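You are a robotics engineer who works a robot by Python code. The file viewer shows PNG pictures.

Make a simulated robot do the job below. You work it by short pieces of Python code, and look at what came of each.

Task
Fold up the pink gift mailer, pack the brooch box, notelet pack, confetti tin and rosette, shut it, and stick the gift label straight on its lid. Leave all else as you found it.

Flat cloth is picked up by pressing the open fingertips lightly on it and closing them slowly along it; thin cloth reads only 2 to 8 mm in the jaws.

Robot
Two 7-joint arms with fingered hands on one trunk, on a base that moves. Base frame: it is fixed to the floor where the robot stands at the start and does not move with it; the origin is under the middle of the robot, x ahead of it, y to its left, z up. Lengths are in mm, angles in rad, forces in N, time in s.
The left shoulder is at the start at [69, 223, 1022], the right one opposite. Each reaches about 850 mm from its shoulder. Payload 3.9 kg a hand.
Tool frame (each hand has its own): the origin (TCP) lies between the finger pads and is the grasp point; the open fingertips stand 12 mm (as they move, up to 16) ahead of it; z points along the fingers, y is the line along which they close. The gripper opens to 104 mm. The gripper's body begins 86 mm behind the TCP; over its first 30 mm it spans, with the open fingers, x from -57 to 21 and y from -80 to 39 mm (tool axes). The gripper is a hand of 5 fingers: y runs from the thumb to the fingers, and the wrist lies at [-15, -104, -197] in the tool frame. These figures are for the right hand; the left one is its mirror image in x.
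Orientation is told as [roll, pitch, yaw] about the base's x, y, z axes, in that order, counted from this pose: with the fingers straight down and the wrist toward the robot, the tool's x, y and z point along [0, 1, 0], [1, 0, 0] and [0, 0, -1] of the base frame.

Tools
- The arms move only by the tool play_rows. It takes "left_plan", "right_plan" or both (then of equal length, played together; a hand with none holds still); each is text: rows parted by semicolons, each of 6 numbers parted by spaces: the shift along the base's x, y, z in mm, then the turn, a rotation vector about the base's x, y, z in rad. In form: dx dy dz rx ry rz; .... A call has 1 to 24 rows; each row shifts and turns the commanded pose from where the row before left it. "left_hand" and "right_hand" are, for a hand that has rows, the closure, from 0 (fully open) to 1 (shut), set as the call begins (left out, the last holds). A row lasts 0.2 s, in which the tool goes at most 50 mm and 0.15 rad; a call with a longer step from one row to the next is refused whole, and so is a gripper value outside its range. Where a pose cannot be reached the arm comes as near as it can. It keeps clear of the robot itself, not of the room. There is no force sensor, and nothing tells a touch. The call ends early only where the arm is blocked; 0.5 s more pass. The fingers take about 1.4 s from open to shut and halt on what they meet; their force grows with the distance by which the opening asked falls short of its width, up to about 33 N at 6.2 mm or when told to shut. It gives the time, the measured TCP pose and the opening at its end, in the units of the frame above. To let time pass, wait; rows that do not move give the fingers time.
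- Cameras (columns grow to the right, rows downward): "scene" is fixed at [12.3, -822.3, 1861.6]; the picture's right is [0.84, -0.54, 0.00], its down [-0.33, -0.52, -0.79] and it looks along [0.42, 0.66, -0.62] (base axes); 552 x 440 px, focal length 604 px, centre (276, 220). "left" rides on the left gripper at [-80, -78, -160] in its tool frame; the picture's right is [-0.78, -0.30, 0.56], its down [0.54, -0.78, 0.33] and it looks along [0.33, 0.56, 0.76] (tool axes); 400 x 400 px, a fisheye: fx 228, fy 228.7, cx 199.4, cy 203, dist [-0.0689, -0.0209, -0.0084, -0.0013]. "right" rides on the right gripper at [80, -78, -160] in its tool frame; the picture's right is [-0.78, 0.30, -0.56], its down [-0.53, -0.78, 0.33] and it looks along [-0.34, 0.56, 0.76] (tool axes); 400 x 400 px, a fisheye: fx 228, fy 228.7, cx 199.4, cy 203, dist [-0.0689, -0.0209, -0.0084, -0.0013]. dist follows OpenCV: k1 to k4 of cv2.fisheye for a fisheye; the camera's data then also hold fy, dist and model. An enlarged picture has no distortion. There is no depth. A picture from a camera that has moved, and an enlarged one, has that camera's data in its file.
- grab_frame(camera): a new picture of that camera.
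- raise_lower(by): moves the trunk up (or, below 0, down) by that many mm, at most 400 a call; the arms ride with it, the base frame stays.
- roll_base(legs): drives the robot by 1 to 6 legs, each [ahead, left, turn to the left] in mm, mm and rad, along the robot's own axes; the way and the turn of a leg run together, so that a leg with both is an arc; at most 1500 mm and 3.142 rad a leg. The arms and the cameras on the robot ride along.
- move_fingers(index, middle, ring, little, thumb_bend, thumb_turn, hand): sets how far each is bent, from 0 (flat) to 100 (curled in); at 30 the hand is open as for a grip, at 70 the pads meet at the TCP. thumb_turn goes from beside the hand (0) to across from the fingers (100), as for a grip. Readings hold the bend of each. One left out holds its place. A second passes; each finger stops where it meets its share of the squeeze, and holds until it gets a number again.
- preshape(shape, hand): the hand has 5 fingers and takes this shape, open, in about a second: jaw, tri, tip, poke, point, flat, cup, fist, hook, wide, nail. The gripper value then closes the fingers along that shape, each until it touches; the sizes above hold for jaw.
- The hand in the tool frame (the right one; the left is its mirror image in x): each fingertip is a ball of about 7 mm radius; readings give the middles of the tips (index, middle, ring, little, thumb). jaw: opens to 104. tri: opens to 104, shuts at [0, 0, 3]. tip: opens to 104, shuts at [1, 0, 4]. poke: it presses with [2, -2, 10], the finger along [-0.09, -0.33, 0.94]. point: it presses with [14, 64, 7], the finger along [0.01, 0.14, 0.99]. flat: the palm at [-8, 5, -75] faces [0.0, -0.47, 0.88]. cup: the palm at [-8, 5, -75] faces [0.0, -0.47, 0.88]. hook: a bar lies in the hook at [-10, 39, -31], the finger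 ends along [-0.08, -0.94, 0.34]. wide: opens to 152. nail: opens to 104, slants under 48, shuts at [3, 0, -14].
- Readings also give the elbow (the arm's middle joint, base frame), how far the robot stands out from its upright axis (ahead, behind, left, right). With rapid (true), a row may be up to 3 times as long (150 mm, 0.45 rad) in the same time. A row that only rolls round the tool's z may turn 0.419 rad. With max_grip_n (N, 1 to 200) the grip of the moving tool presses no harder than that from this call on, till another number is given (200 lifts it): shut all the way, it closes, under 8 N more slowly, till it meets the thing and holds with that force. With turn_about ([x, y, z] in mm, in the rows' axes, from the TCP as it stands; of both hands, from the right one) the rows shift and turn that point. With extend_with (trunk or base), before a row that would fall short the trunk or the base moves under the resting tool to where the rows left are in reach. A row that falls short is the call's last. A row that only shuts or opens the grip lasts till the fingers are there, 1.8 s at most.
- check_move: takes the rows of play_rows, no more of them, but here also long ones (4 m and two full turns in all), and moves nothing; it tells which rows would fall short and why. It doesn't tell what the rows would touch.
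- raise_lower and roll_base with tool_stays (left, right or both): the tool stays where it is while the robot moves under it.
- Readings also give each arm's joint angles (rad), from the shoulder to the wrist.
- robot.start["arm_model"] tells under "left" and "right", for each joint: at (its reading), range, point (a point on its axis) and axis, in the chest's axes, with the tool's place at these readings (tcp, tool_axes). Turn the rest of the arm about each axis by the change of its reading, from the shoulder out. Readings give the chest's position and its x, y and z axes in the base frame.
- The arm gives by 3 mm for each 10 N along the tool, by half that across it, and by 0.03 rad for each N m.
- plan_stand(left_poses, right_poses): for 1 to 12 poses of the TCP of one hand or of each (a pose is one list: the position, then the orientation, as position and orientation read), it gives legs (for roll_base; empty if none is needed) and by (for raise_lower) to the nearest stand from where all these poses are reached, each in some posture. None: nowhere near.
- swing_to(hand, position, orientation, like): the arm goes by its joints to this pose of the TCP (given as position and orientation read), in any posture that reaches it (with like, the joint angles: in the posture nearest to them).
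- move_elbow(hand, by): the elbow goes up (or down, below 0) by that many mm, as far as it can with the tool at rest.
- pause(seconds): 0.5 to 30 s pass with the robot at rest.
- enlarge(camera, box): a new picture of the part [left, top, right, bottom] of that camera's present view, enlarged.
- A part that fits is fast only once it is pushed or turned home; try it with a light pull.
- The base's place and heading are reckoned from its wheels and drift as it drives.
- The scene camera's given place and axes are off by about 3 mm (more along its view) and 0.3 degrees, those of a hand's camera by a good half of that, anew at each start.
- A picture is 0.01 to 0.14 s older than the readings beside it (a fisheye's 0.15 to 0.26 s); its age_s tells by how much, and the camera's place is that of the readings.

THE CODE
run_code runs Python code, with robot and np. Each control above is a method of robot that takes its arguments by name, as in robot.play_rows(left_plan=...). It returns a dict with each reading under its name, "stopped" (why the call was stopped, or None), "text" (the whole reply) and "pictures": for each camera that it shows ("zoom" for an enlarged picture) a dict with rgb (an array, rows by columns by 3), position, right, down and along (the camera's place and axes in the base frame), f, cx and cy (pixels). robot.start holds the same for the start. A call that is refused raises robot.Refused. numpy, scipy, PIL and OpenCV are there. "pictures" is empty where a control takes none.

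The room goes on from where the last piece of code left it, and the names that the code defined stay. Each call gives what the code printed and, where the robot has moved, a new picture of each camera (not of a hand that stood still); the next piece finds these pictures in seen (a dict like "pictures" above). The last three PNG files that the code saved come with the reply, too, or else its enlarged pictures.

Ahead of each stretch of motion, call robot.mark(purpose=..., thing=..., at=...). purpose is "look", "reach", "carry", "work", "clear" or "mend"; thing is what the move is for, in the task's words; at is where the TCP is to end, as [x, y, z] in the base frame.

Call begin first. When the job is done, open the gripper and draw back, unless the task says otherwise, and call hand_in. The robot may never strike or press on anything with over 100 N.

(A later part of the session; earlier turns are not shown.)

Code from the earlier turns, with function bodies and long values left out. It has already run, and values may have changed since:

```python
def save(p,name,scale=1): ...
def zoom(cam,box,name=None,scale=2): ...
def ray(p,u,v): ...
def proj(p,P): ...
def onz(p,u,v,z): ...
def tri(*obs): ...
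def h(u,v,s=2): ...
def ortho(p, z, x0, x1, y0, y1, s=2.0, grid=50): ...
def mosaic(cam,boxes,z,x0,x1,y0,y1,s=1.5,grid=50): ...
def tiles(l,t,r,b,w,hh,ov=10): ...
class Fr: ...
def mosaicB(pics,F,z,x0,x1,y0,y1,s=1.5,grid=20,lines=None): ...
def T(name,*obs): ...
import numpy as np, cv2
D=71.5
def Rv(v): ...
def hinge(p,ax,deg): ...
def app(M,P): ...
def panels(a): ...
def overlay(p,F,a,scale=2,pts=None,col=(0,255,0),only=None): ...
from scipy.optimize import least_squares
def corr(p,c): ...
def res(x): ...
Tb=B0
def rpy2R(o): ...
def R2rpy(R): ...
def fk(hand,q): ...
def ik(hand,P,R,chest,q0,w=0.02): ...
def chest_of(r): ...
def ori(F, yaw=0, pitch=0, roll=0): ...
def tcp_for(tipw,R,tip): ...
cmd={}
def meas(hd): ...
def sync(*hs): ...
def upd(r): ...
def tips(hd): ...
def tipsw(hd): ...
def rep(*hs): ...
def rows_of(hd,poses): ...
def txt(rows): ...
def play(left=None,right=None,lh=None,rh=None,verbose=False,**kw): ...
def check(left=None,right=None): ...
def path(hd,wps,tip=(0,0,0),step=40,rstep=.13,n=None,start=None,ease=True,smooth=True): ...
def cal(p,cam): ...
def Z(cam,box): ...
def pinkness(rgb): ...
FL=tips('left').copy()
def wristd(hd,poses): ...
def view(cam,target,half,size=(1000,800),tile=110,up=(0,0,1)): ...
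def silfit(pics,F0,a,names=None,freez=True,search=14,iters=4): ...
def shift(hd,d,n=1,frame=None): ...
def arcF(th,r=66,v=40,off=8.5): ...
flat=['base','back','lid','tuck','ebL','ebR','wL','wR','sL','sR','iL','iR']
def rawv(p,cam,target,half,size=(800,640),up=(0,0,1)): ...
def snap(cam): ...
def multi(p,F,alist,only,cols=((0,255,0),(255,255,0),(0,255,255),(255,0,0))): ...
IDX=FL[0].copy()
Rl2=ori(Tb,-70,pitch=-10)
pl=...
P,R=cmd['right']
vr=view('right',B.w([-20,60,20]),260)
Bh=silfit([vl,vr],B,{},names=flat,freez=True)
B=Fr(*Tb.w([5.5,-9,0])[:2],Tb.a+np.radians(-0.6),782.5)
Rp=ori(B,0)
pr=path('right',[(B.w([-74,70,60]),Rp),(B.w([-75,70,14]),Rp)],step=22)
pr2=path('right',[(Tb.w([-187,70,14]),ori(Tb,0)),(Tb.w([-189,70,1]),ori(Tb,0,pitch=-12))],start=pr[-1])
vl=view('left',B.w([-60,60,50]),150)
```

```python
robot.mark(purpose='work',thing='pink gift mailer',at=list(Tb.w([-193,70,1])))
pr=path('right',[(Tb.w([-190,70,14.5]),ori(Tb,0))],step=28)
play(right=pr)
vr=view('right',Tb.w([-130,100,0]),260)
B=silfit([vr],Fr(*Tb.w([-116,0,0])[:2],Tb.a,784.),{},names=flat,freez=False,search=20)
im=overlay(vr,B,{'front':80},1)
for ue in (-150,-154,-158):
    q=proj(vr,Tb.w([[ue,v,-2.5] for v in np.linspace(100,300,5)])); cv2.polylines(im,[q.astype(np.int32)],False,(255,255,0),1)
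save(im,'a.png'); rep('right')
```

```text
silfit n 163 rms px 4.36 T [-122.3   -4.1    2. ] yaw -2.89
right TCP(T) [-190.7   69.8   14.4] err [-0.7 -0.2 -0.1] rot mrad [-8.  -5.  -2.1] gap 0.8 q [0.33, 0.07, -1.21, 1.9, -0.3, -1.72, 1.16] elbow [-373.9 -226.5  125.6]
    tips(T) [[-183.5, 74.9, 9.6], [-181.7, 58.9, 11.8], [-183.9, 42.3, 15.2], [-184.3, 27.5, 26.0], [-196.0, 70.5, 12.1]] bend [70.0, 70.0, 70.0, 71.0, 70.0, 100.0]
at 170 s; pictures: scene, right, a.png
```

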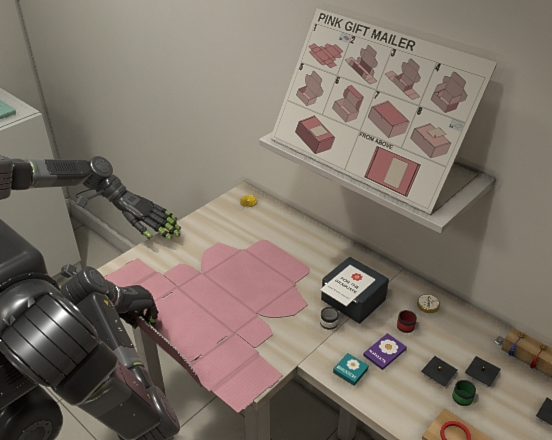

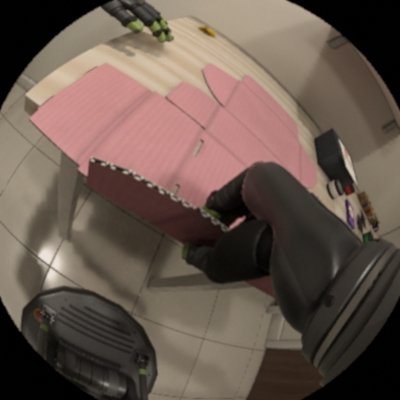

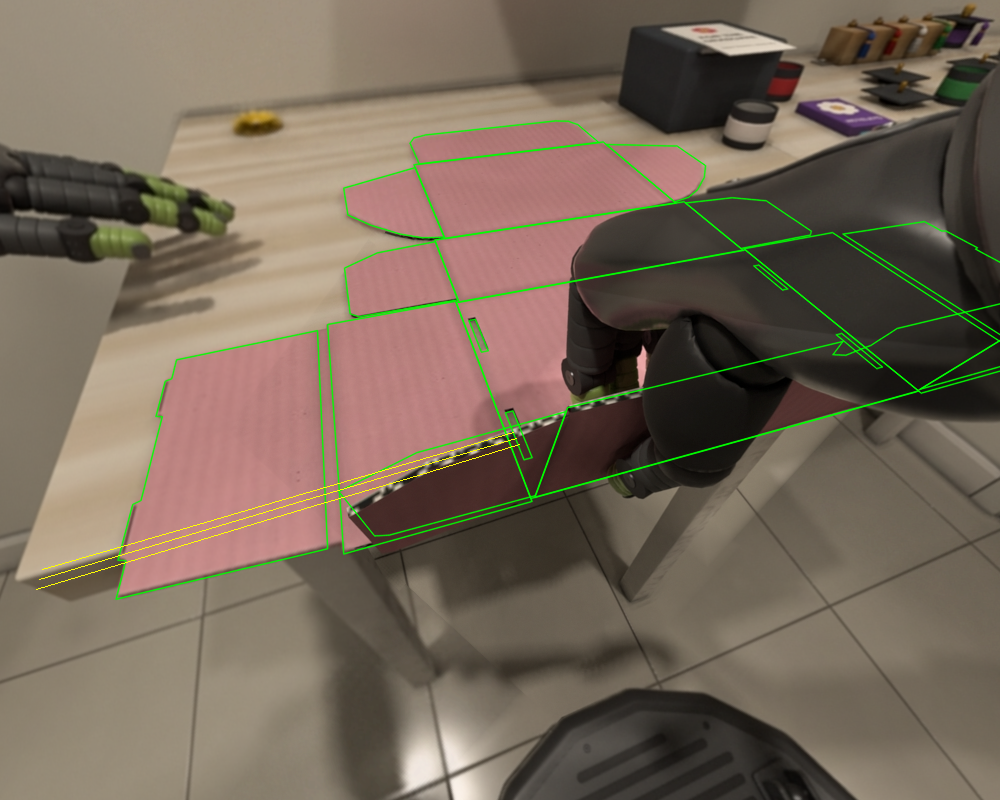

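```python
pr=path('right',[(Tb.w([-189,72,14]),ori(Tb,2.9)),(Tb.w([-192,72,0]),ori(Tb,2.9,pitch=-14))],n=7)
check(right=pr); play(right=pr); rep('right')
B=Fr(*Tb.w([-117,2,0])[:2],Tb.a,783.)
vl=view('left',Tb.w([0,100,30]),240); save(overlay(vl,B,{'front':80,'tilt':20,'edge':-34,'back':-8},1,pts=tipsw('left')),'a.png')
vs=view('scene',Tb.w([0,0,30]),330); save(overlay(vs,B,{'front':80,'tilt':20,'edge':-34,'back':-8},1),'b.png')
```

```text
every row is in reach
right fingertips at the last pose, as now bent (base frame): [[256.0, 170.0, 780.0], [262.0, 154.0, 782.0], [265.0, 137.0, 784.0], [266.0, 123.0, 796.0], [246.0, 161.0, 778.0]]
right TCP(T) [-191.4   71.8    2.4] err [ 0.6 -0.2  2.4] rot mrad [-5.8  0.1 -7.2] gap 1.2 q [0.3, 0.14, -1.37, 1.88, -0.56, -1.58, 1.29] elbow [-386.9 -246.   120.4]
    tips(T) [[-183.3, 76.8, -0.2], [-183.8, 61.2, 2.8], [-184.8, 43.2, 3.8], [-185.9, 29.7, 15.1], [-196.0, 72.3, -1.1]] bend [70.0, 71.0, 71.0, 71.0, 70.0, 100.0]
at 171 s; pictures: scene, right, a.png, b.png
```

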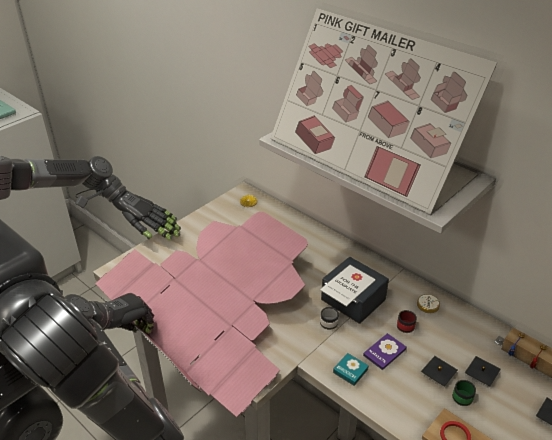

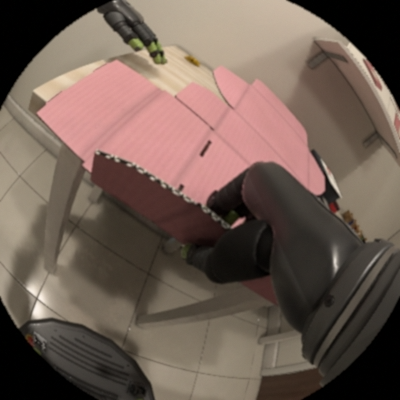

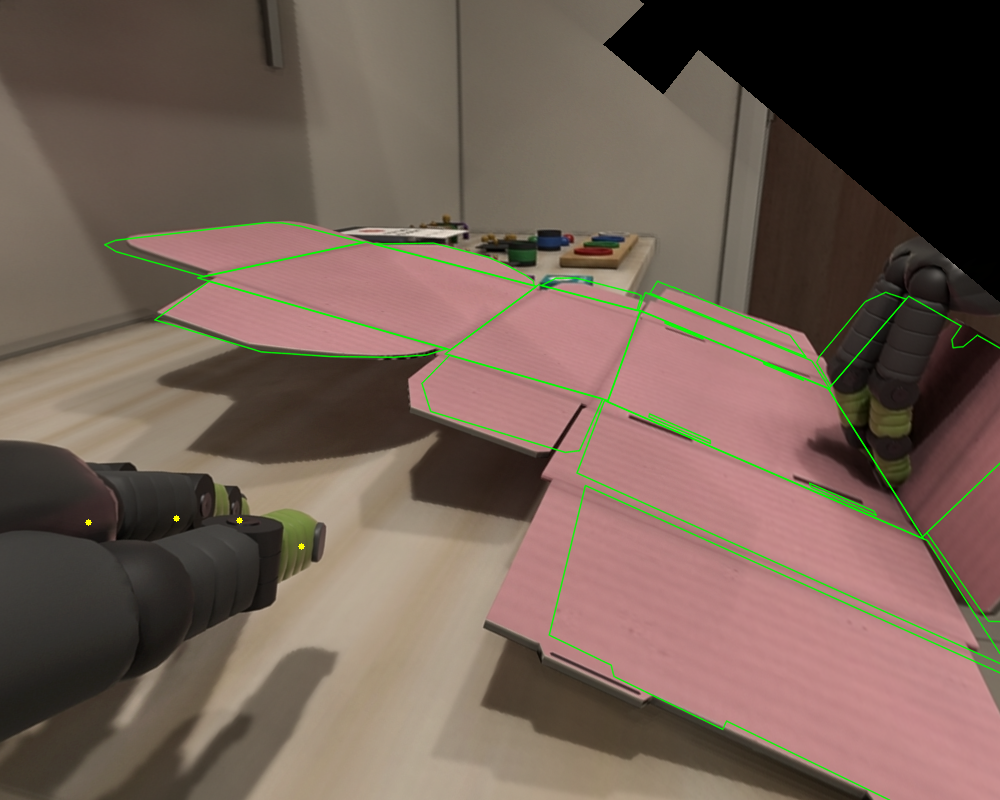

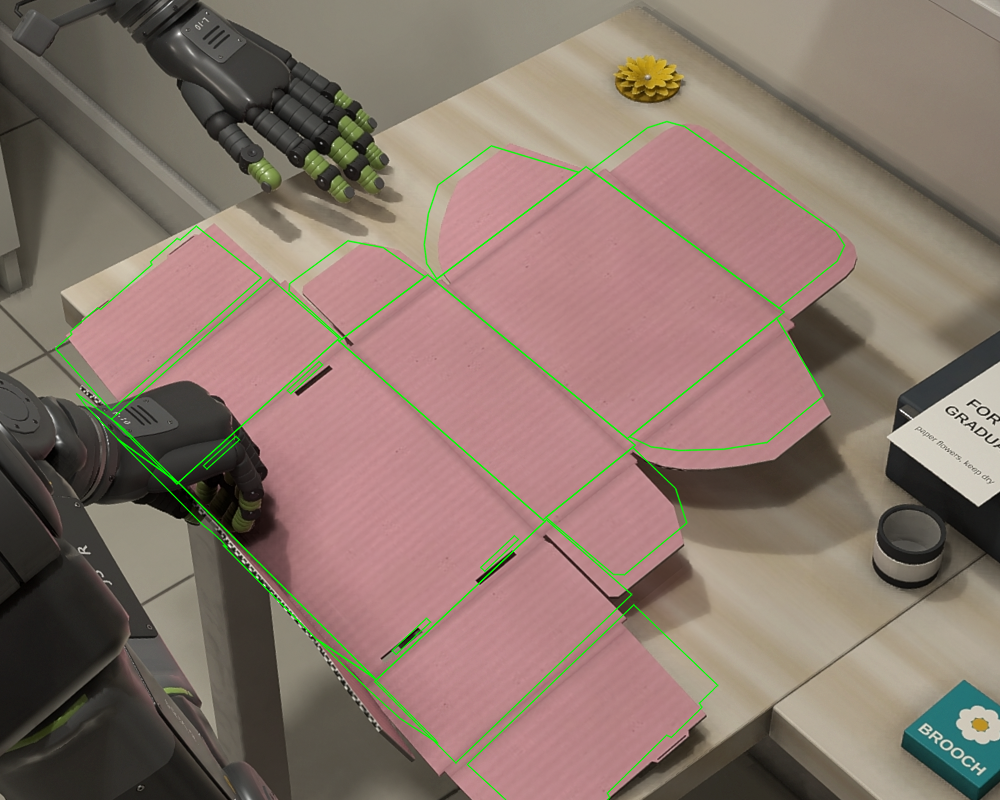

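```python
def fit(obs,F0,a0,free,pose=True,z=None):
    """obs: (picture,(u,v),panel,vertex)"""
    x0=np.r_[F0.o[:2],F0.a,[a0.get(k,0.) for k in free]]
    def mk(x):
        a=dict(a0); a.update(dict(zip(free,x[3:]))); return (Fr(x[0],x[1],x[2],z or F0.o[2]) if pose else F0),a
    def f(x):
        F,a=mk(x); pn=panels(a); r=[]
        for p,uv,k,i in obs:
            P=F.w(pn[k][i]); sc=np.linalg.norm(P-p['position'])/p['f']; r+=list((proj(p,P)-uv)*sc)
        return np.r_[r,(x[3:]-x0[3:])*.02,(x[:2]-x0[:2])*.01,(x[2]-x0[2])*1]
    s=least_squares(f,x0,x_scale=np.r_[1,1,.01,np.ones(len(free))],loss='soft_l1',f_scale=2.); F,a=mk(s.x)
    print('fit T',Tb.l(F.o),'yaw',round(np.degrees(F.a-Tb.a),2),{k:round(float(v),1) for k,v in a.items()},'res mm',np.linalg.norm(s.fun[:2*len(obs)].reshape(-1,2),axis=1)); return F,a
ob=[(vs,(446,283),'lid',1),(vs,(634,453),'lid',0),(vs,(794,322),'lid',3),(vs,(349,345),'base',2),(vs,(547,535),'base',1),(vs,(213,226),'iL',2),(vs,(69,337),'iL',11),(vs,(706,715),'iR',2),(vl,(484,624),'iL',2),(vl,(583,406),'base',2),(vl,(441,353),'lid',1)]
B1,a1=fit(ob,B,{'front':80,'tilt':16,'edge':-34},['tilt','back','lid'])
# capsule model of the flat left hand (tool frame)
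def flatcaps(mir=1):
    C=[((-40,56,-47),(-31,15,-72),9,11),((-31,15,-72),(-22,-15,-90),12,17),((-12,96,-24),(-8,25,-64),7,11),((11,105,-19),(10,28,-62),7,11),((33,98,-24),(28,25,-64),7,11),((54,71,-31),(44,18,-68),7,10),
       ((-5,20,-70),(0,-45,-125),16,26),((38,15,-72),(28,-45,-125),15,26),((15,-60,-140),(15,-104,-197),38,45),((-80,-78,-160),(-80,-78,-161),24,24)]
    P=[];r=[]
    for a,b,r0,r1 in C:
        for t in np.linspace(0,1,7): P.append(np.array(a)*(1-t)+np.array(b)*t); r.append(r0*(1-t)+r1*t)
    return np.array(P)*[mir,1,1],np.array(r)
def clear(pose,caps,F,a,names=None,th=3.):
    """smallest gap between hand spheres and each panel (card lies 0..th behind the model plane)"""
    P=F.l(pose[0]+caps[0]@pose[1].T); out={}
    for k,Q in panels(a).items():
        if k.startswith('slot') or (names and k not in names): continue
        n=np.cross(Q[1]-Q[0],Q[2]-Q[1]); 
        for j in range(2,len(Q)-1):
            if np.linalg.norm(n)>50: break
            n=np.cross(Q[1]-Q[0],Q[j+1]-Q[1])
        n/=np.linalg.norm(n); e1=(Q[1]-Q[0])/np.linalg.norm(Q[1]-Q[0]); e2=np.cross(n,e1)
        poly=np.stack([(Q-Q[0])@e1,(Q-Q[0])@e2],1).astype(np.float32); d=[]
        for p,r in zip(P,caps[1]):
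            q=p-Q[0]; s=cv2.pointPolygonTest(poly,(float(q@e1),float(q@e2)),True); d.append(np.hypot(q@n,min(s,0))-r-th/2)
        out[k]=(round(min(d)),int(np.argmin(d))//7)
    out['table']=round((P[:,2]-caps[1]).min()+3); return out
CL=flatcaps(); THB=np.array([-40,56,-47.])
Ri=ori(Tb,-62,pitch=-23)
pl=path('left',[(Tb.w([85,190,24]),Ri),(Tb.w([100,60,26]),Ri)],tip=IDX,step=32)
print(wristd('left',pl))
for p in pl: print(clear(p,CL,B1,a1,['lid','wL','ebL','back','iL','sL']))
check(left=pl)
```

```text
fit T [-116.7    0.8    1. ] yaw -2.9 {'front': 80.0, 'tilt': 16.7, 'edge': -34.0, 'back': -3.3, 'lid': 2.2} res mm [3.5 1.9 0.5 1.1 1.6 3.7 0.5 5.9 1.9 3.9 1.3]
[604, 610, 612, 611, 609, 605, 598, 595]
{'back': (124, 2), 'lid': (130, 2), 'ebL': (67, 2), 'wL': (73, 3), 'sL': (83, 0), 'iL': (48, 0), 'table': 20}
{'back': (111, 2), 'lid': (114, 2), 'ebL': (61, 0), 'wL': (59, 2), 'sL': (77, 0), 'iL': (51, 1), 'table': 18}
{'back': (98, 2), 'lid': (97, 2), 'ebL': (44, 0), 'wL': (43, 2), 'sL': (75, 0), 'iL': (48, 1), 'table': 16}
{'back': (85, 0), 'lid': (77, 2), 'ebL': (32, 0), 'wL': (34, 2), 'sL': (74, 0), 'iL': (50, 1), 'table': 16}
{'back': (61, 0), 'lid': (56, 2), 'ebL': (26, 0), 'wL': (28, 2), 'sL': (69, 1), 'iL': (36, 9), 'table': 16}
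{'back': (38, 0), 'lid': (39, 2), 'ebL': (17, 1), 'wL': (16, 0), 'sL': (62, 1), 'iL': (29, 9), 'table': 16}
{'back': (20, 0), 'lid': (17, 0), 'ebL': (3, 1), 'wL': (9, 0), 'sL': (48, 9), 'iL': (29, 9), 'table': 17}
{'back': (13, 0), 'lid': (11, 0), 'ebL': (-5, 1), 'wL': (3, 6), 'sL': (39, 9), 'iL': (30, 9), 'table': 18}
every row is in reach
left fingertips at the last pose, as now bent (base frame): [[534.0, 227.0, 809.0], [558.0, 235.0, 808.0], [568.0, 257.0, 809.0], [567.0, 290.0, 812.0], [481.0, 241.0, 814.0]]
at 171 s; pictures: scene
```

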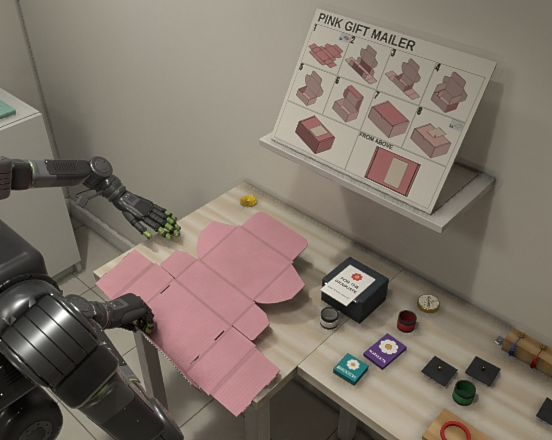

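```python
robot.mark(purpose='reach',thing='pink gift mailer back wall',at=list(tcp_for(Tb.w([100,64,19]),Ri,IDX)))
pl=path('left',[(Tb.w([85,190,21]),Ri),(Tb.w([100,64,19]),Ri)],tip=IDX,step=32)
play(left=pl); rep('left')
vl=view('left',Tb.w([20,80,30]),200); save(overlay(vl,B1,a1,1,pts=tipsw('left')),'a.png')
# plan: level, push on and turn the blank while the left hand stays under the back wall
def frame_at(pinch,yaw):
    R=Rv([0,0,np.radians(yaw)]); c=np.array([*pinch,0.])-R@[-74.5,70,0]; return Fr(*Tb.w(c)[:2],Tb.a+np.radians(yaw),783.)
th0=B1.l(cmd['left'][0]+cmd['left'][1]@THB); print(th0)
pl=[];pr=[]
N=12
for i in range(1,N+1):
    s=i/N; s1=min(1,s/.33); s2=np.clip((s-.17)/.83,0,1); s2=s2*s2*(3-2*s2)
    yaw=-2.9+32.9*s2; pin=np.array([-192,72])*(1-s2)+np.array([-135,70])*s2
    F=frame_at(pin,yaw)
    pr.append((Tb.w([*pin,16*s1-1.5*(i==N)]),ori(Tb,yaw+5.8,pitch=-14*(1-s1))))
    R=ori(Tb,-62+3*s2,pitch=-23); tb=th0*(1-s2)+np.array([D+64,82,20])*s2
    pl.append((tcp_for(F.w(tb),R,THB),R))
print(wristd('left',pl)); check(left=pl,right=pr); B2=F
print(clear(pl[-1],CL,B2,{'tilt':7,'edge':-71.5,'front':80},['lid','wL','ebL','back','iL','sL']))
```

```text
left TCP(T) [ 71.5 139.6 -41.1] err [-2.4  0.2 -0.5] rot mrad [ 3.5  0.8 -1.6] gap 0.2 q [0.85, 0.48, -1.2, 0.8, 2.36, -0.7, -1.65] elbow [-259.9  361.4  240.1]
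    tips(T) [[97.5, 63.9, 18.2], [123.6, 64.9, 16.7], [139.1, 83.9, 19.2], [146.1, 115.7, 21.4], [50.7, 90.8, 23.7]] bend [0.0, 0.0, 0.0, 0.0, 70.0, 0.0]
[166.1  99.1  23.6]
[594, 594, 595, 596, 598, 599, 600, 600, 600, 600, 599, 599]
every row is in reach
left fingertips at the last pose, as now bent (base frame): [[496.0, 321.0, 798.0], [520.0, 330.0, 797.0], [529.0, 352.0, 799.0], [526.0, 385.0, 801.0], [443.0, 332.0, 803.0]]
right fingertips at the last pose, as now bent (base frame): [[307.0, 184.0, 793.0], [319.0, 174.0, 795.0], [331.0, 161.0, 797.0], [342.0, 153.0, 809.0], [302.0, 170.0, 794.0]]
{'back': (-9, 0), 'lid': (-3, 2), 'ebL': (-13, 1), 'wL': (-19, 7), 'sL': (56, 0), 'iL': (36, 9), 'table': 7}
at 174 s; pictures: scene, left, a.png
```

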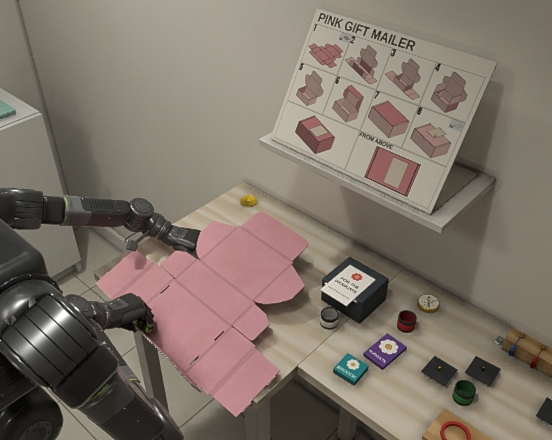

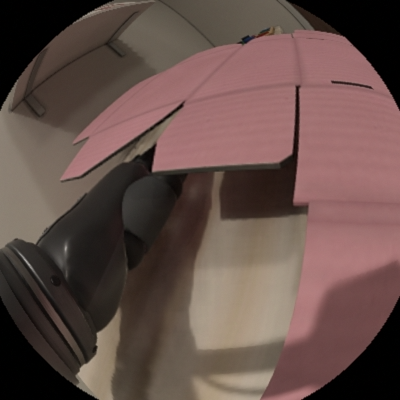

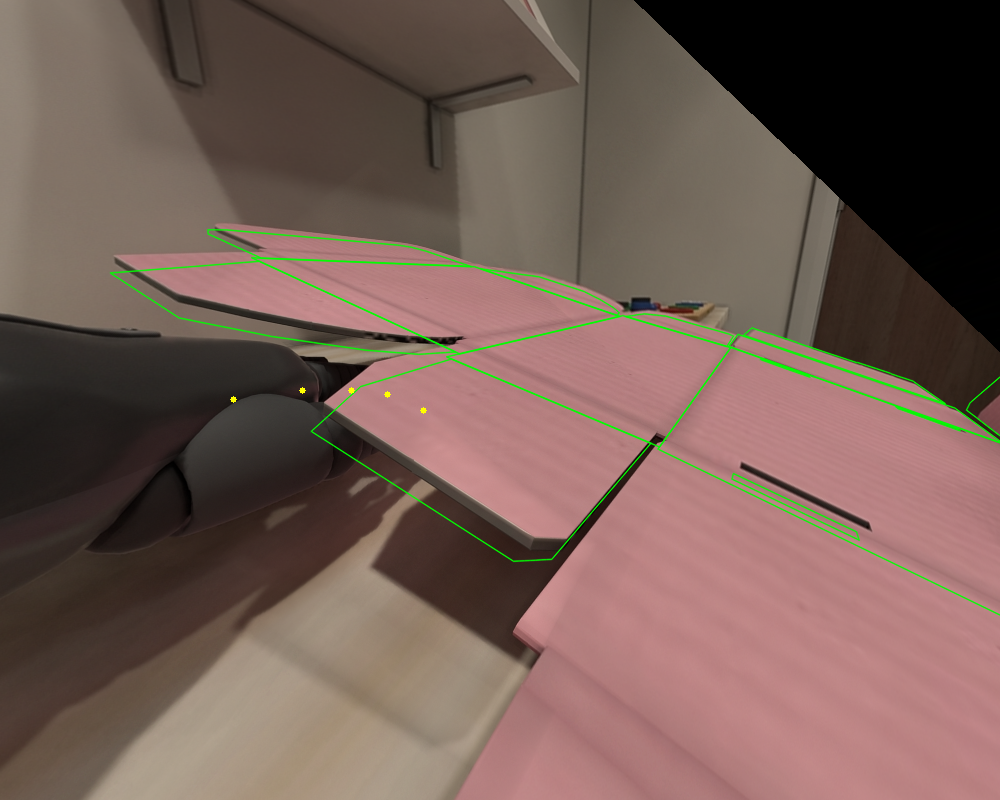

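```python
pl=[];pr=[]
for i in range(1,N+1):
    s=i/N; s1=min(1,s/.33); s2=np.clip((s-.17)/.83,0,1); s2=s2*s2*(3-2*s2); s3=min(1,s/.25)
    yaw=-2.9+32.9*s2; pin=np.array([-192,72])*(1-s2)+np.array([-135,70])*s2
    F=frame_at(pin,yaw)
    pr.append((Tb.w([*pin,16*s1-1.5*(i==N)]),ori(Tb,yaw+5.8,pitch=-14*(1-s1))))
    R=ori(Tb,-62+3*s2,pitch=-23); tb=th0*(1-s2)+np.array([D+64,82,20])*s2; tb[1]=th0[1]*(1-s3)+78*s3
    pl.append((tcp_for(F.w(tb),R,THB),R))
robot.mark(purpose='work',thing='pink gift mailer',at=list(pr[-1][0]))
play(left=pl,right=pr,rh=1.0,max_grip_n=200); rep()
a2={'tilt':8,'edge':-71.5,'front':80}
vs=view('scene',Tb.w([20,40,30]),380); save(overlay(vs,B2,a2,1),'b.png')
vl=view('left',B2.w([40,80,30]),220); save(overlay(vl,B2,a2,1,pts=tipsw('left')),'a.png')
```

```text
left TCP(T) [ 56.8 231.  -43.7] err [-3.3  0.   0.4] rot mrad [-5.3  0.   0.5] gap 0.2 q [0.78, 0.62, -1.1, 0.8, 2.41, -0.79, -1.73] elbow [-288.1  403.7  240. ]
    tips(T) [[87.9, 157.6, 18.1], [111.1, 159.6, 15.0], [127.3, 179.6, 17.1], [132.6, 211.7, 19.0], [38.6, 181.7, 21.5]] bend [0.0, 1.0, 0.0, 0.0, 70.0, 0.0]
right TCP(T) [-133.9   68.3   14.6] err [ 1.1 -1.7  0.1] rot mrad [-14.   -6.3  -9.9] gap 0.1 q [0.55, 0.25, -1.18, 1.85, 0.2, -1.29, 0.66] elbow [-310.9 -280.6  160.2]
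    tips(T) [[-130.7, 77.6, 10.0], [-123.9, 61.9, 13.4], [-116.2, 47.2, 15.0], [-104.2, 37.5, 26.4], [-138.7, 65.8, 13.1]] bend [69.0, 71.0, 71.0, 71.0, 73.0, 100.0]
at 176 s; pictures: scene, right, left, b.png, a.png
```

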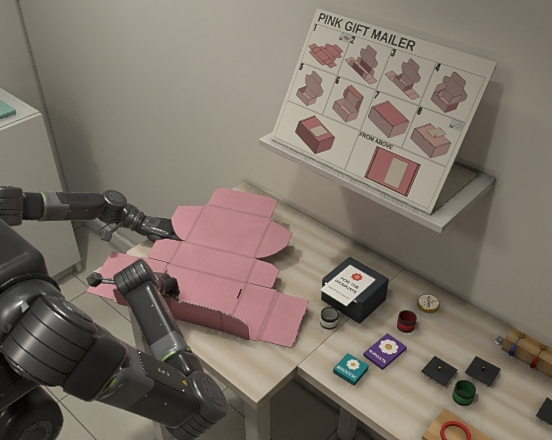

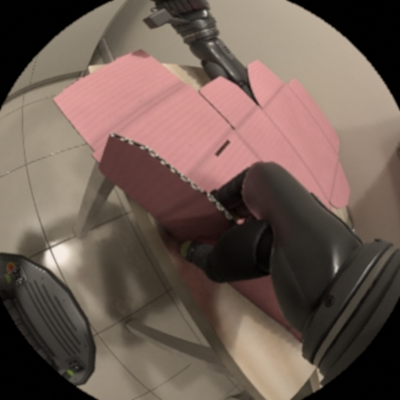

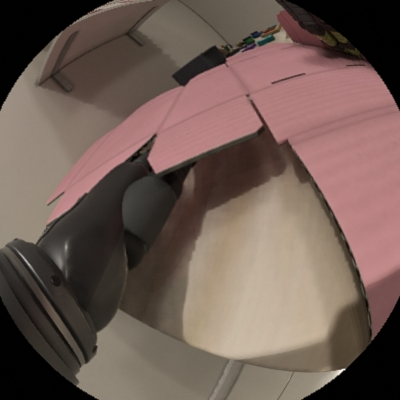

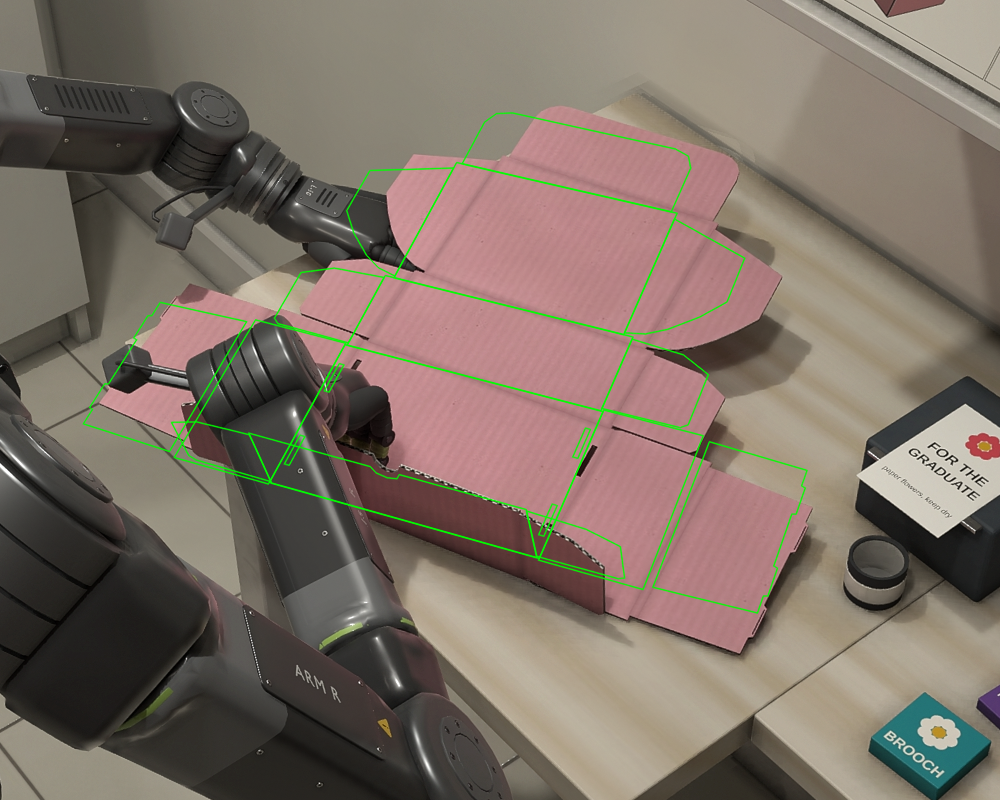

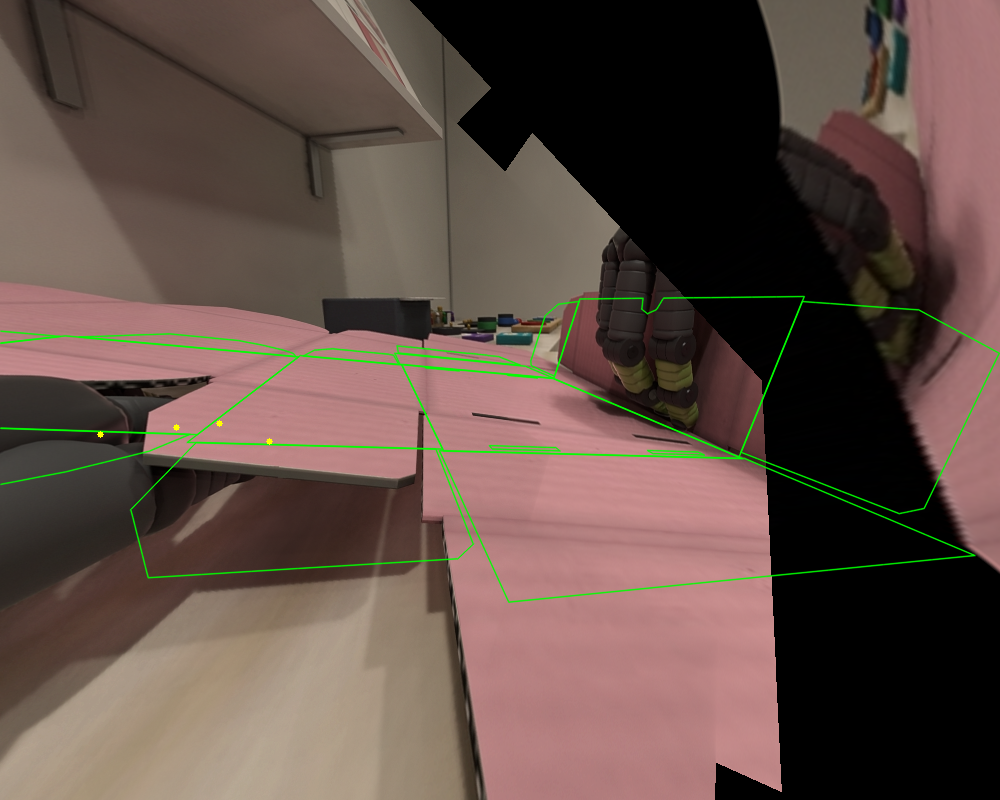

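```python
ob=[(vs,(424,272),'lid',1),(vs,(646,348),'lid',0),(vs,(727,232),'lid',3),(vs,(369,339),'base',2),(vs,(612,426),'base',1),(vs,(193,284),'iL',2),(vs,(812,509),'iR',2),(vs,(742,653),'iR',11),(vs,(101,402),'iL',11),(vl,(420,412),'base',2),(vl,(423,518),'sL',2),(vl,(212,377),'lid',1)]
B2,a2=fit(ob,Fr(B2.o[0],B2.o[1],B2.a-.1,783),{'front':80,'tilt':10,'edge':-71.5},['tilt','back','lid'])
print(B2.l(tipsw('left')),B2.l(tipsw('right')))
save(overlay(vs,B2,a2,1),'b.png')
```

```text
fit T [-37.4  35.1   1. ] yaw 22.92 {'front': 80.0, 'tilt': 11.4, 'edge': -71.5, 'back': 0.4, 'lid': -5.3} res mm [1.1 0.8 5.7 1.4 2.3 1.8 2.  1.6 1.4 2.4 1.3 1.8]
[[163.   64.   17.1]
 [185.2  56.8  14. ]
 [207.9  68.9  16.1]
 [225.3  96.4  18. ]
 [127.  105.4  20.5]] [[-69.4  75.5   9. ]
 [-69.3  58.4  12.4]
 [-67.9  41.8  14. ]
 [-60.6  28.2  25.4]
 [-81.4  67.7  12.1]]
at 176 s; pictures: b.png
```

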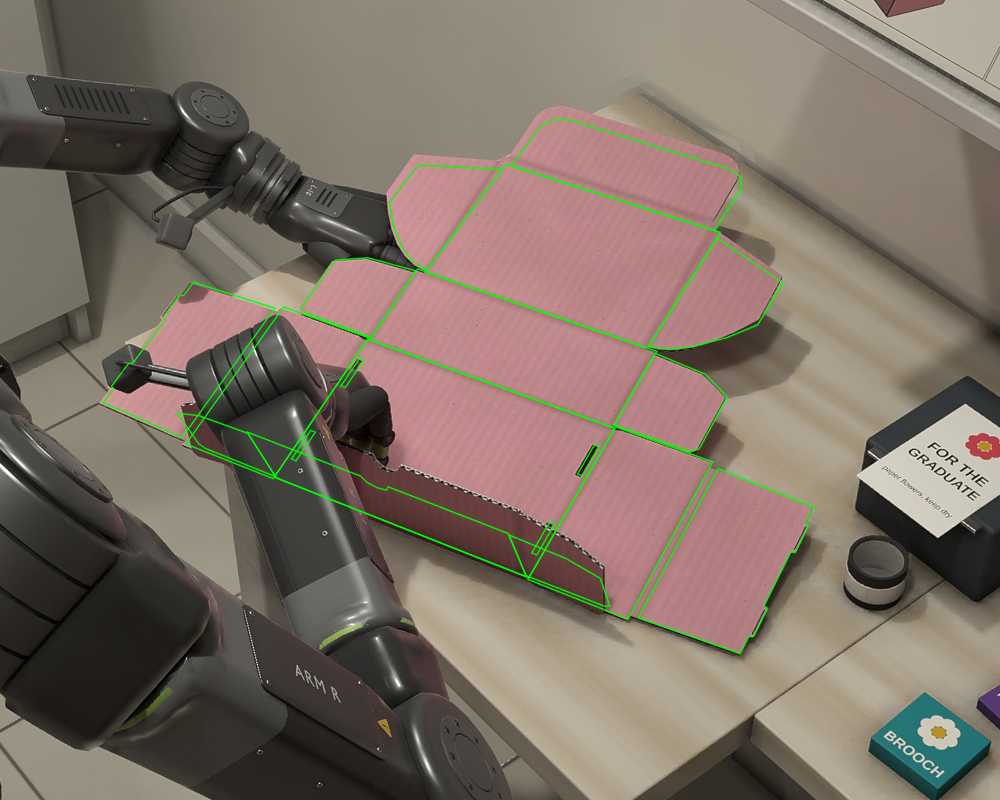

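```python
R=ori(B2,-85,pitch=-22)
pl=path('left',[(B2.w([135,80,16]),R)],tip=THB,n=3); print(wristd('left',pl))
robot.mark(purpose='work',thing='pink gift mailer base',at=list(B2.w([-52,66,6])))
play(left=pl)
Rq=ori(B2,4,pitch=3)
pr=path('right',[(B2.w([-70,68,23]),None),(B2.w([-53,66,24]),Rq)],n=4)
play(right=pr,rh=0.56); print(tips('right'))
pr=[(B2.w([-52.5,66,z]),Rq) for z in (18,12,8,6)]
play(right=pr); rep(); print(B2.l(tipsw('right')))
vr=view('right',B2.w([0,100,20]),220); save(overlay(vr,B2,{'front':88,'back':25},1,pts=tipsw('right')),'a.png')
vs=view('scene',Tb.w([20,40,30]),380); save(overlay(vs,B2,{'front':88,'back':25},1),'b.png')
```

```text
[602, 610, 614]
[[  5.6  34.9   4.1]
 [-10.2  28.1   4.6]
 [-27.2  25.6  -0.3]
 [-43.   30.6 -11.9]
 [ -0.9 -32.6   1.3]]
left TCP(T) [ 73.8 211.4 -44.1] err [-1.3  0.9  3.5] rot mrad [-9.2  6.6  2.3] gap 0.2 q [0.86, 0.5, -1.11, 0.61, 2.38, -0.88, -1.76] elbow [-258.9  365.   242.8]
    tips(T) [[101.8, 135.7, 16.5], [126.8, 137.0, 13.3], [142.3, 155.6, 15.1], [149.3, 187.4, 17.3], [53.9, 162.3, 20.8]] bend [0.0, 0.0, 0.0, 0.0, 70.0, 0.0]
right TCP(T) [-110.2   75.8   14.2] err [1.2 0.3 7.2] rot mrad [-7.4 -7.5 -1.4] gap 28.4 q [0.58, 0.17, -1.15, 1.74, 0.18, -1.36, 0.75] elbow [-302.6 -254.4  162.1]
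    tips(T) [[-100.4, 86.1, 12.7], [-91.4, 73.5, 11.0], [-82.3, 60.2, 13.8], [-72.4, 47.0, 25.2], [-127.0, 67.7, 12.6]] bend [67.0, 65.0, 62.0, 62.0, 59.0, 100.0]
[[-38.2  71.5  11.7]
 [-34.8  56.4  10. ]
 [-31.6  40.6  12.8]
 [-27.6  24.6  24.2]
 [-69.9  64.9  11.6]]
at 181 s; pictures: scene, right, left, a.png, b.png
```

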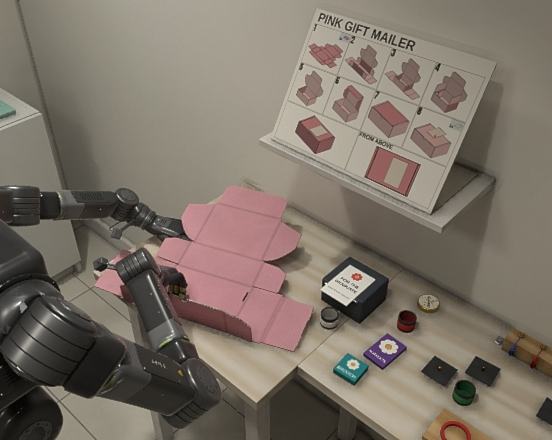

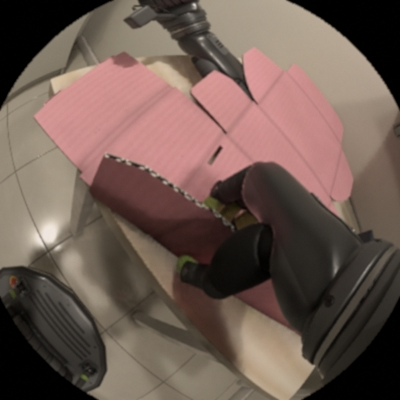

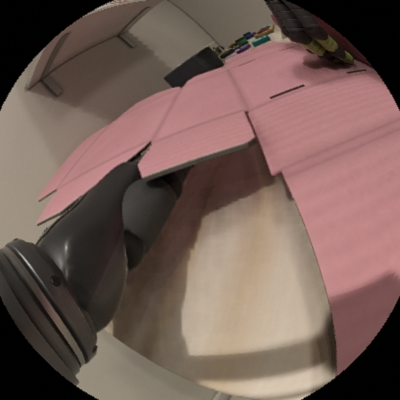

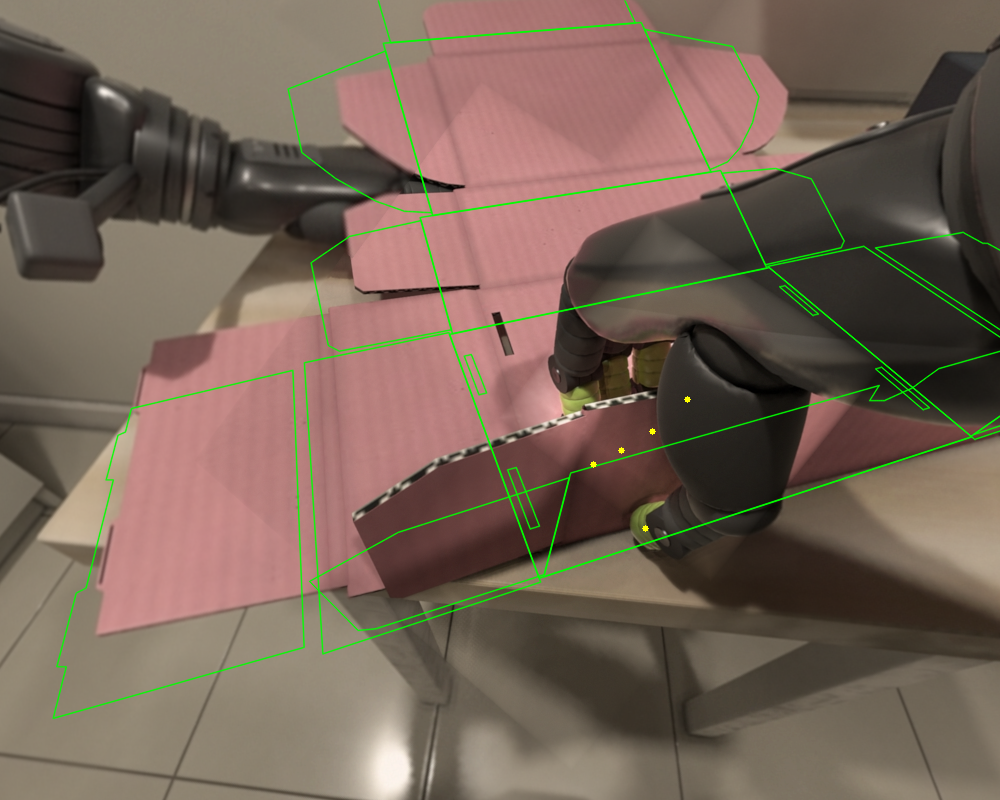

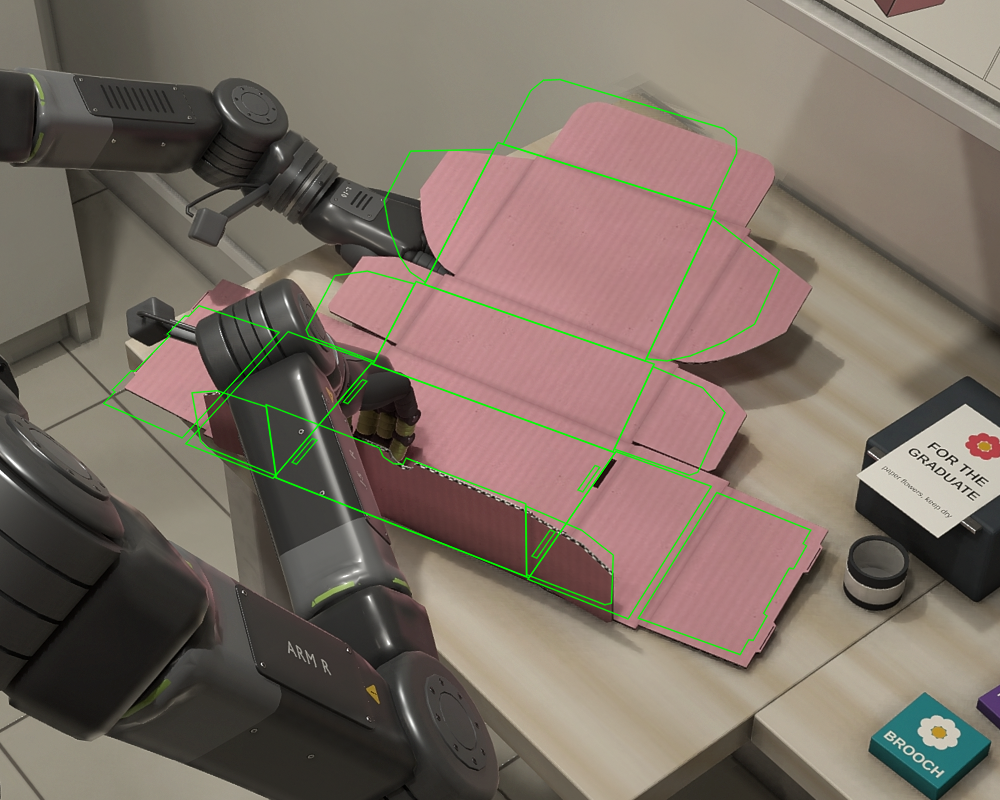

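```python
robot.mark(purpose='mend',thing='pink gift mailer base',at=list(B2.w([-44,58,5])))
play(right=path('right',[(B2.w([-50,62,31]),Rq)],n=2))
upd(robot.move_fingers(index=22,middle=22,ring=20,little=25,thumb_bend=50,thumb_turn=97,hand='right')); print(tips('right')); rep()
vr=view('right',B2.w([0,100,20]),220); save(overlay(vr,B2,a2,1,pts=tipsw('right'),only=['base']),'a.png')
vs=view('scene',Tb.w([20,40,30]),380); save(overlay(vs,B2,a2,1,only=['base']),'b.png')
```

```text
[[  7.7  68.6  -0.8]
 [-11.9  75.3   1. ]
 [-29.8  73.7  -5.8]
 [-44.2  58.7 -20.2]
 [  4.5 -34.8   3.4]]
left TCP(T) [ 73.1 210.4 -47.3] err [-2.  -0.   0.3] rot mrad [-2.2 -0.1  3. ] gap 0.2 q [0.85, 0.51, -1.11, 0.63, 2.37, -0.87, -1.76] elbow [-261.8  367.6  242.5]
    tips(T) [[100.8, 134.4, 12.9], [125.2, 135.2, 9.7], [141.3, 154.3, 11.9], [148.2, 186.1, 14.4], [52.9, 160.9, 17.1]] bend [0.0, 0.0, 0.0, 0.0, 70.0, 0.0]
right TCP(T) [-107.2   71.4   33.3] err [ 0.3 -1.4  1.3] rot mrad [-11.4  -1.7  -1.3] gap 88.3 q [0.6, 0.17, -1.13, 1.77, 0.21, -1.42, 0.74] elbow [-295.3 -257.6  166.6]
    tips(T) [[-49.6, 109.2, 30.2], [-34.8, 94.6, 28.2], [-27.8, 78.2, 35.3], [-34.1, 59.1, 50.7], [-140.4, 59.6, 31.8]] bend [23.0, 21.0, 20.0, 27.0, 51.0, 97.0]
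at 183 s; pictures: scene, right, a.png, b.png
```

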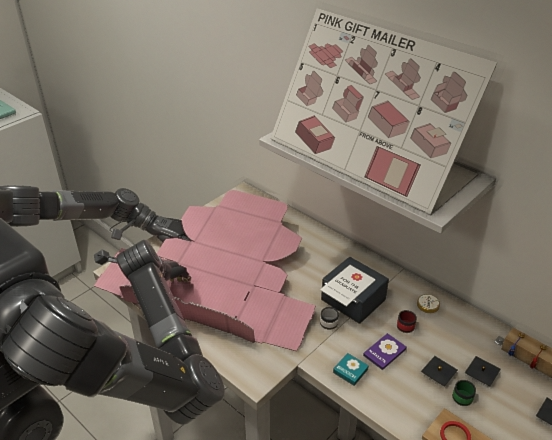

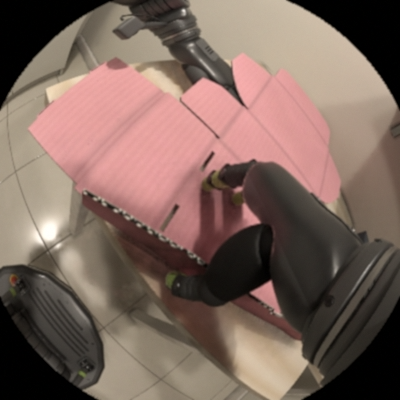

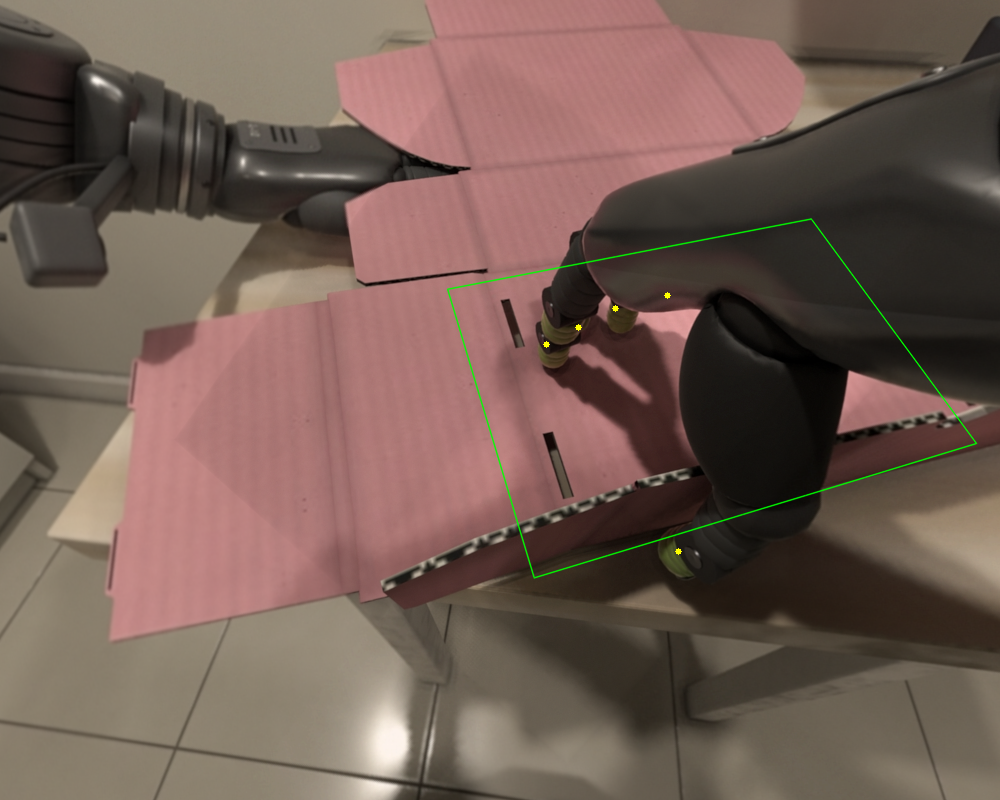

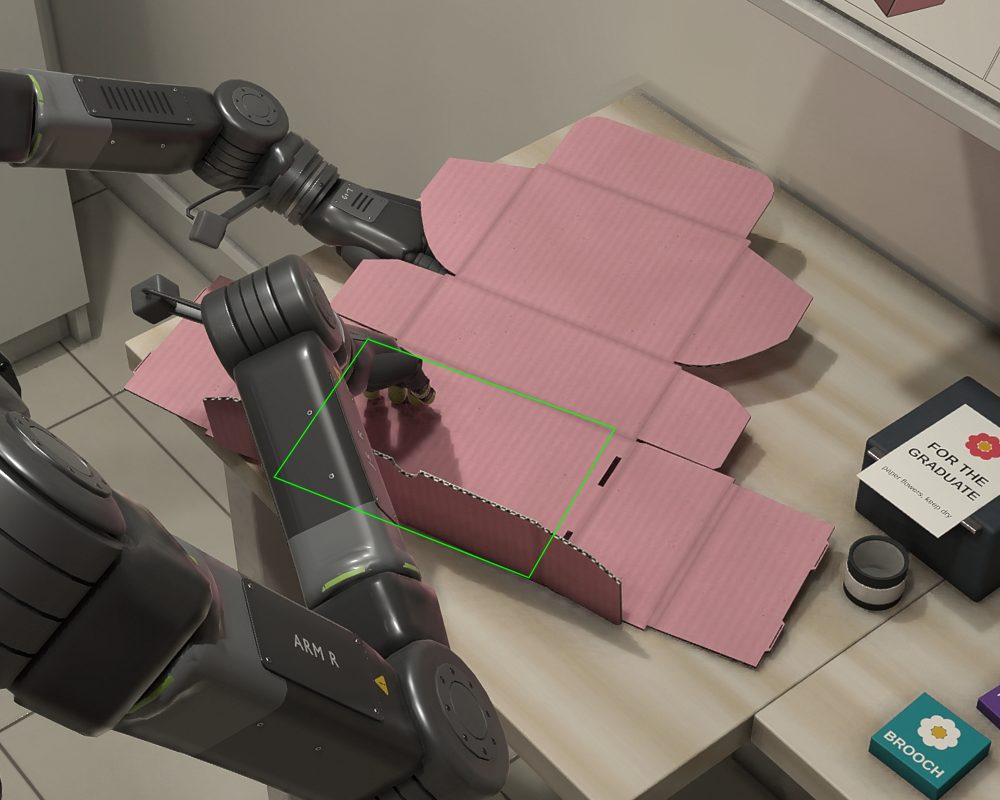

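```python
ob=[(vs,(454,275),'lid',1),(vs,(675,363),'lid',0),(vs,(750,242),'lid',3),(vs,(638,440),'base',1),(vs,(835,527),'iR',2),(vs,(757,668),'iR',11),(vs,(124,389),'iL',11),(vr,(486,271),'base',2),(vr,(328,295),'sL',2),(vr,(468,169),'lid',1),(vr,(109,640),'iL',11),(vr,(143,331),'iL',2)]
B2,a2=fit(ob,B2,{'front':80,'tilt':10,'edge':-71.5},['tilt','back','lid'])
print(B2.l(tipsw('left')),B2.l(tipsw('right')))
```

```text
fit T [-28.9  20.9   1. ] yaw 20.25 {'front': 80.0, 'tilt': 11.8, 'edge': -71.5, 'back': -2.1, 'lid': -1.3} res mm [1.7 2.4 2.2 1.9 2.7 4.1 6.6 2.6 1.8 0.  8.  2.6]
[[160.9  61.5  11.9]
 [184.1  53.8   8.7]
 [205.8  66.2  10.9]
 [223.3  93.6  13.4]
 [125.2 103.   16.1]] [[ 11.2  89.9  29.2]
 [ 20.   71.2  27.2]
 [ 20.8  53.4  34.3]
 [  8.4  37.6  49.7]
 [-91.3  74.9  30.8]]
at 183 s; pictures: none, as the robot has not moved
```

```python
P,R=cmd['right']; p=B2.l(P); print(p)
robot.mark(purpose='work',thing='pink gift mailer base',at=list(B2.w([p[0]+7,p[1]-2,6])))
pr=[(B2.w([p[0]+du,p[1]-2,z]),R) for du,z in ((3,25),(6,18),(7,12),(7,8),(7,6))]
play(right=pr); rep(); print(B2.l(tipsw('right')))
vr=view('right',B2.w([0,100,20]),220); save(overlay(vr,B2,{'front':88,'back':25},1,pts=tipsw('right')),'a.png')
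vl=view('left',B2.w([40,80,30]),200); save(overlay(vl,B2,{'front':88,'back':25},1,pts=tipsw('left')),'b.png')
```

```text
[-55.9  75.9  31. ]
left TCP(T) [ 73.2 209.6 -46.6] err [-1.9 -0.8  1. ] rot mrad [-0.5  0.8  0. ] gap 96.0 q [0.85, 0.5, -1.11, 0.63, 2.37, -0.87, -1.76] elbow [-259.6  368.9  244.5]
    tips(T) [[99.8, 133.6, 10.1], [125.1, 134.2, 10.2], [141.3, 153.3, 12.5], [148.3, 185.0, 15.0], [53.2, 159.4, 18.1]] bend [2.0, 0.0, 0.0, 0.0, 32.0, 0.0]
right TCP(T) [-99.4  73.4  14.7] err [0.9 0.1 7.7] rot mrad [  4.3 -21.8  -1.7] gap 84.3 q [0.58, 0.17, -1.13, 1.72, 0.18, -1.34, 0.73] elbow [-303.6 -256.6  162.7]
    tips(T) [[-44.2, 109.2, 13.0], [-24.8, 97.3, 12.8], [-20.7, 81.2, 17.9], [-26.0, 61.5, 34.1], [-131.3, 63.3, 12.4]] bend [24.0, 20.0, 20.0, 26.0, 47.0, 96.0]
[[ 16.1  88.1  12. ]
 [ 30.3  70.3  11.8]
 [ 28.5  53.7  16.9]
 [ 16.7  37.   33.1]
 [-81.4  75.2  11.4]]
at 185 s; pictures: scene, right, left, a.png, b.png
```

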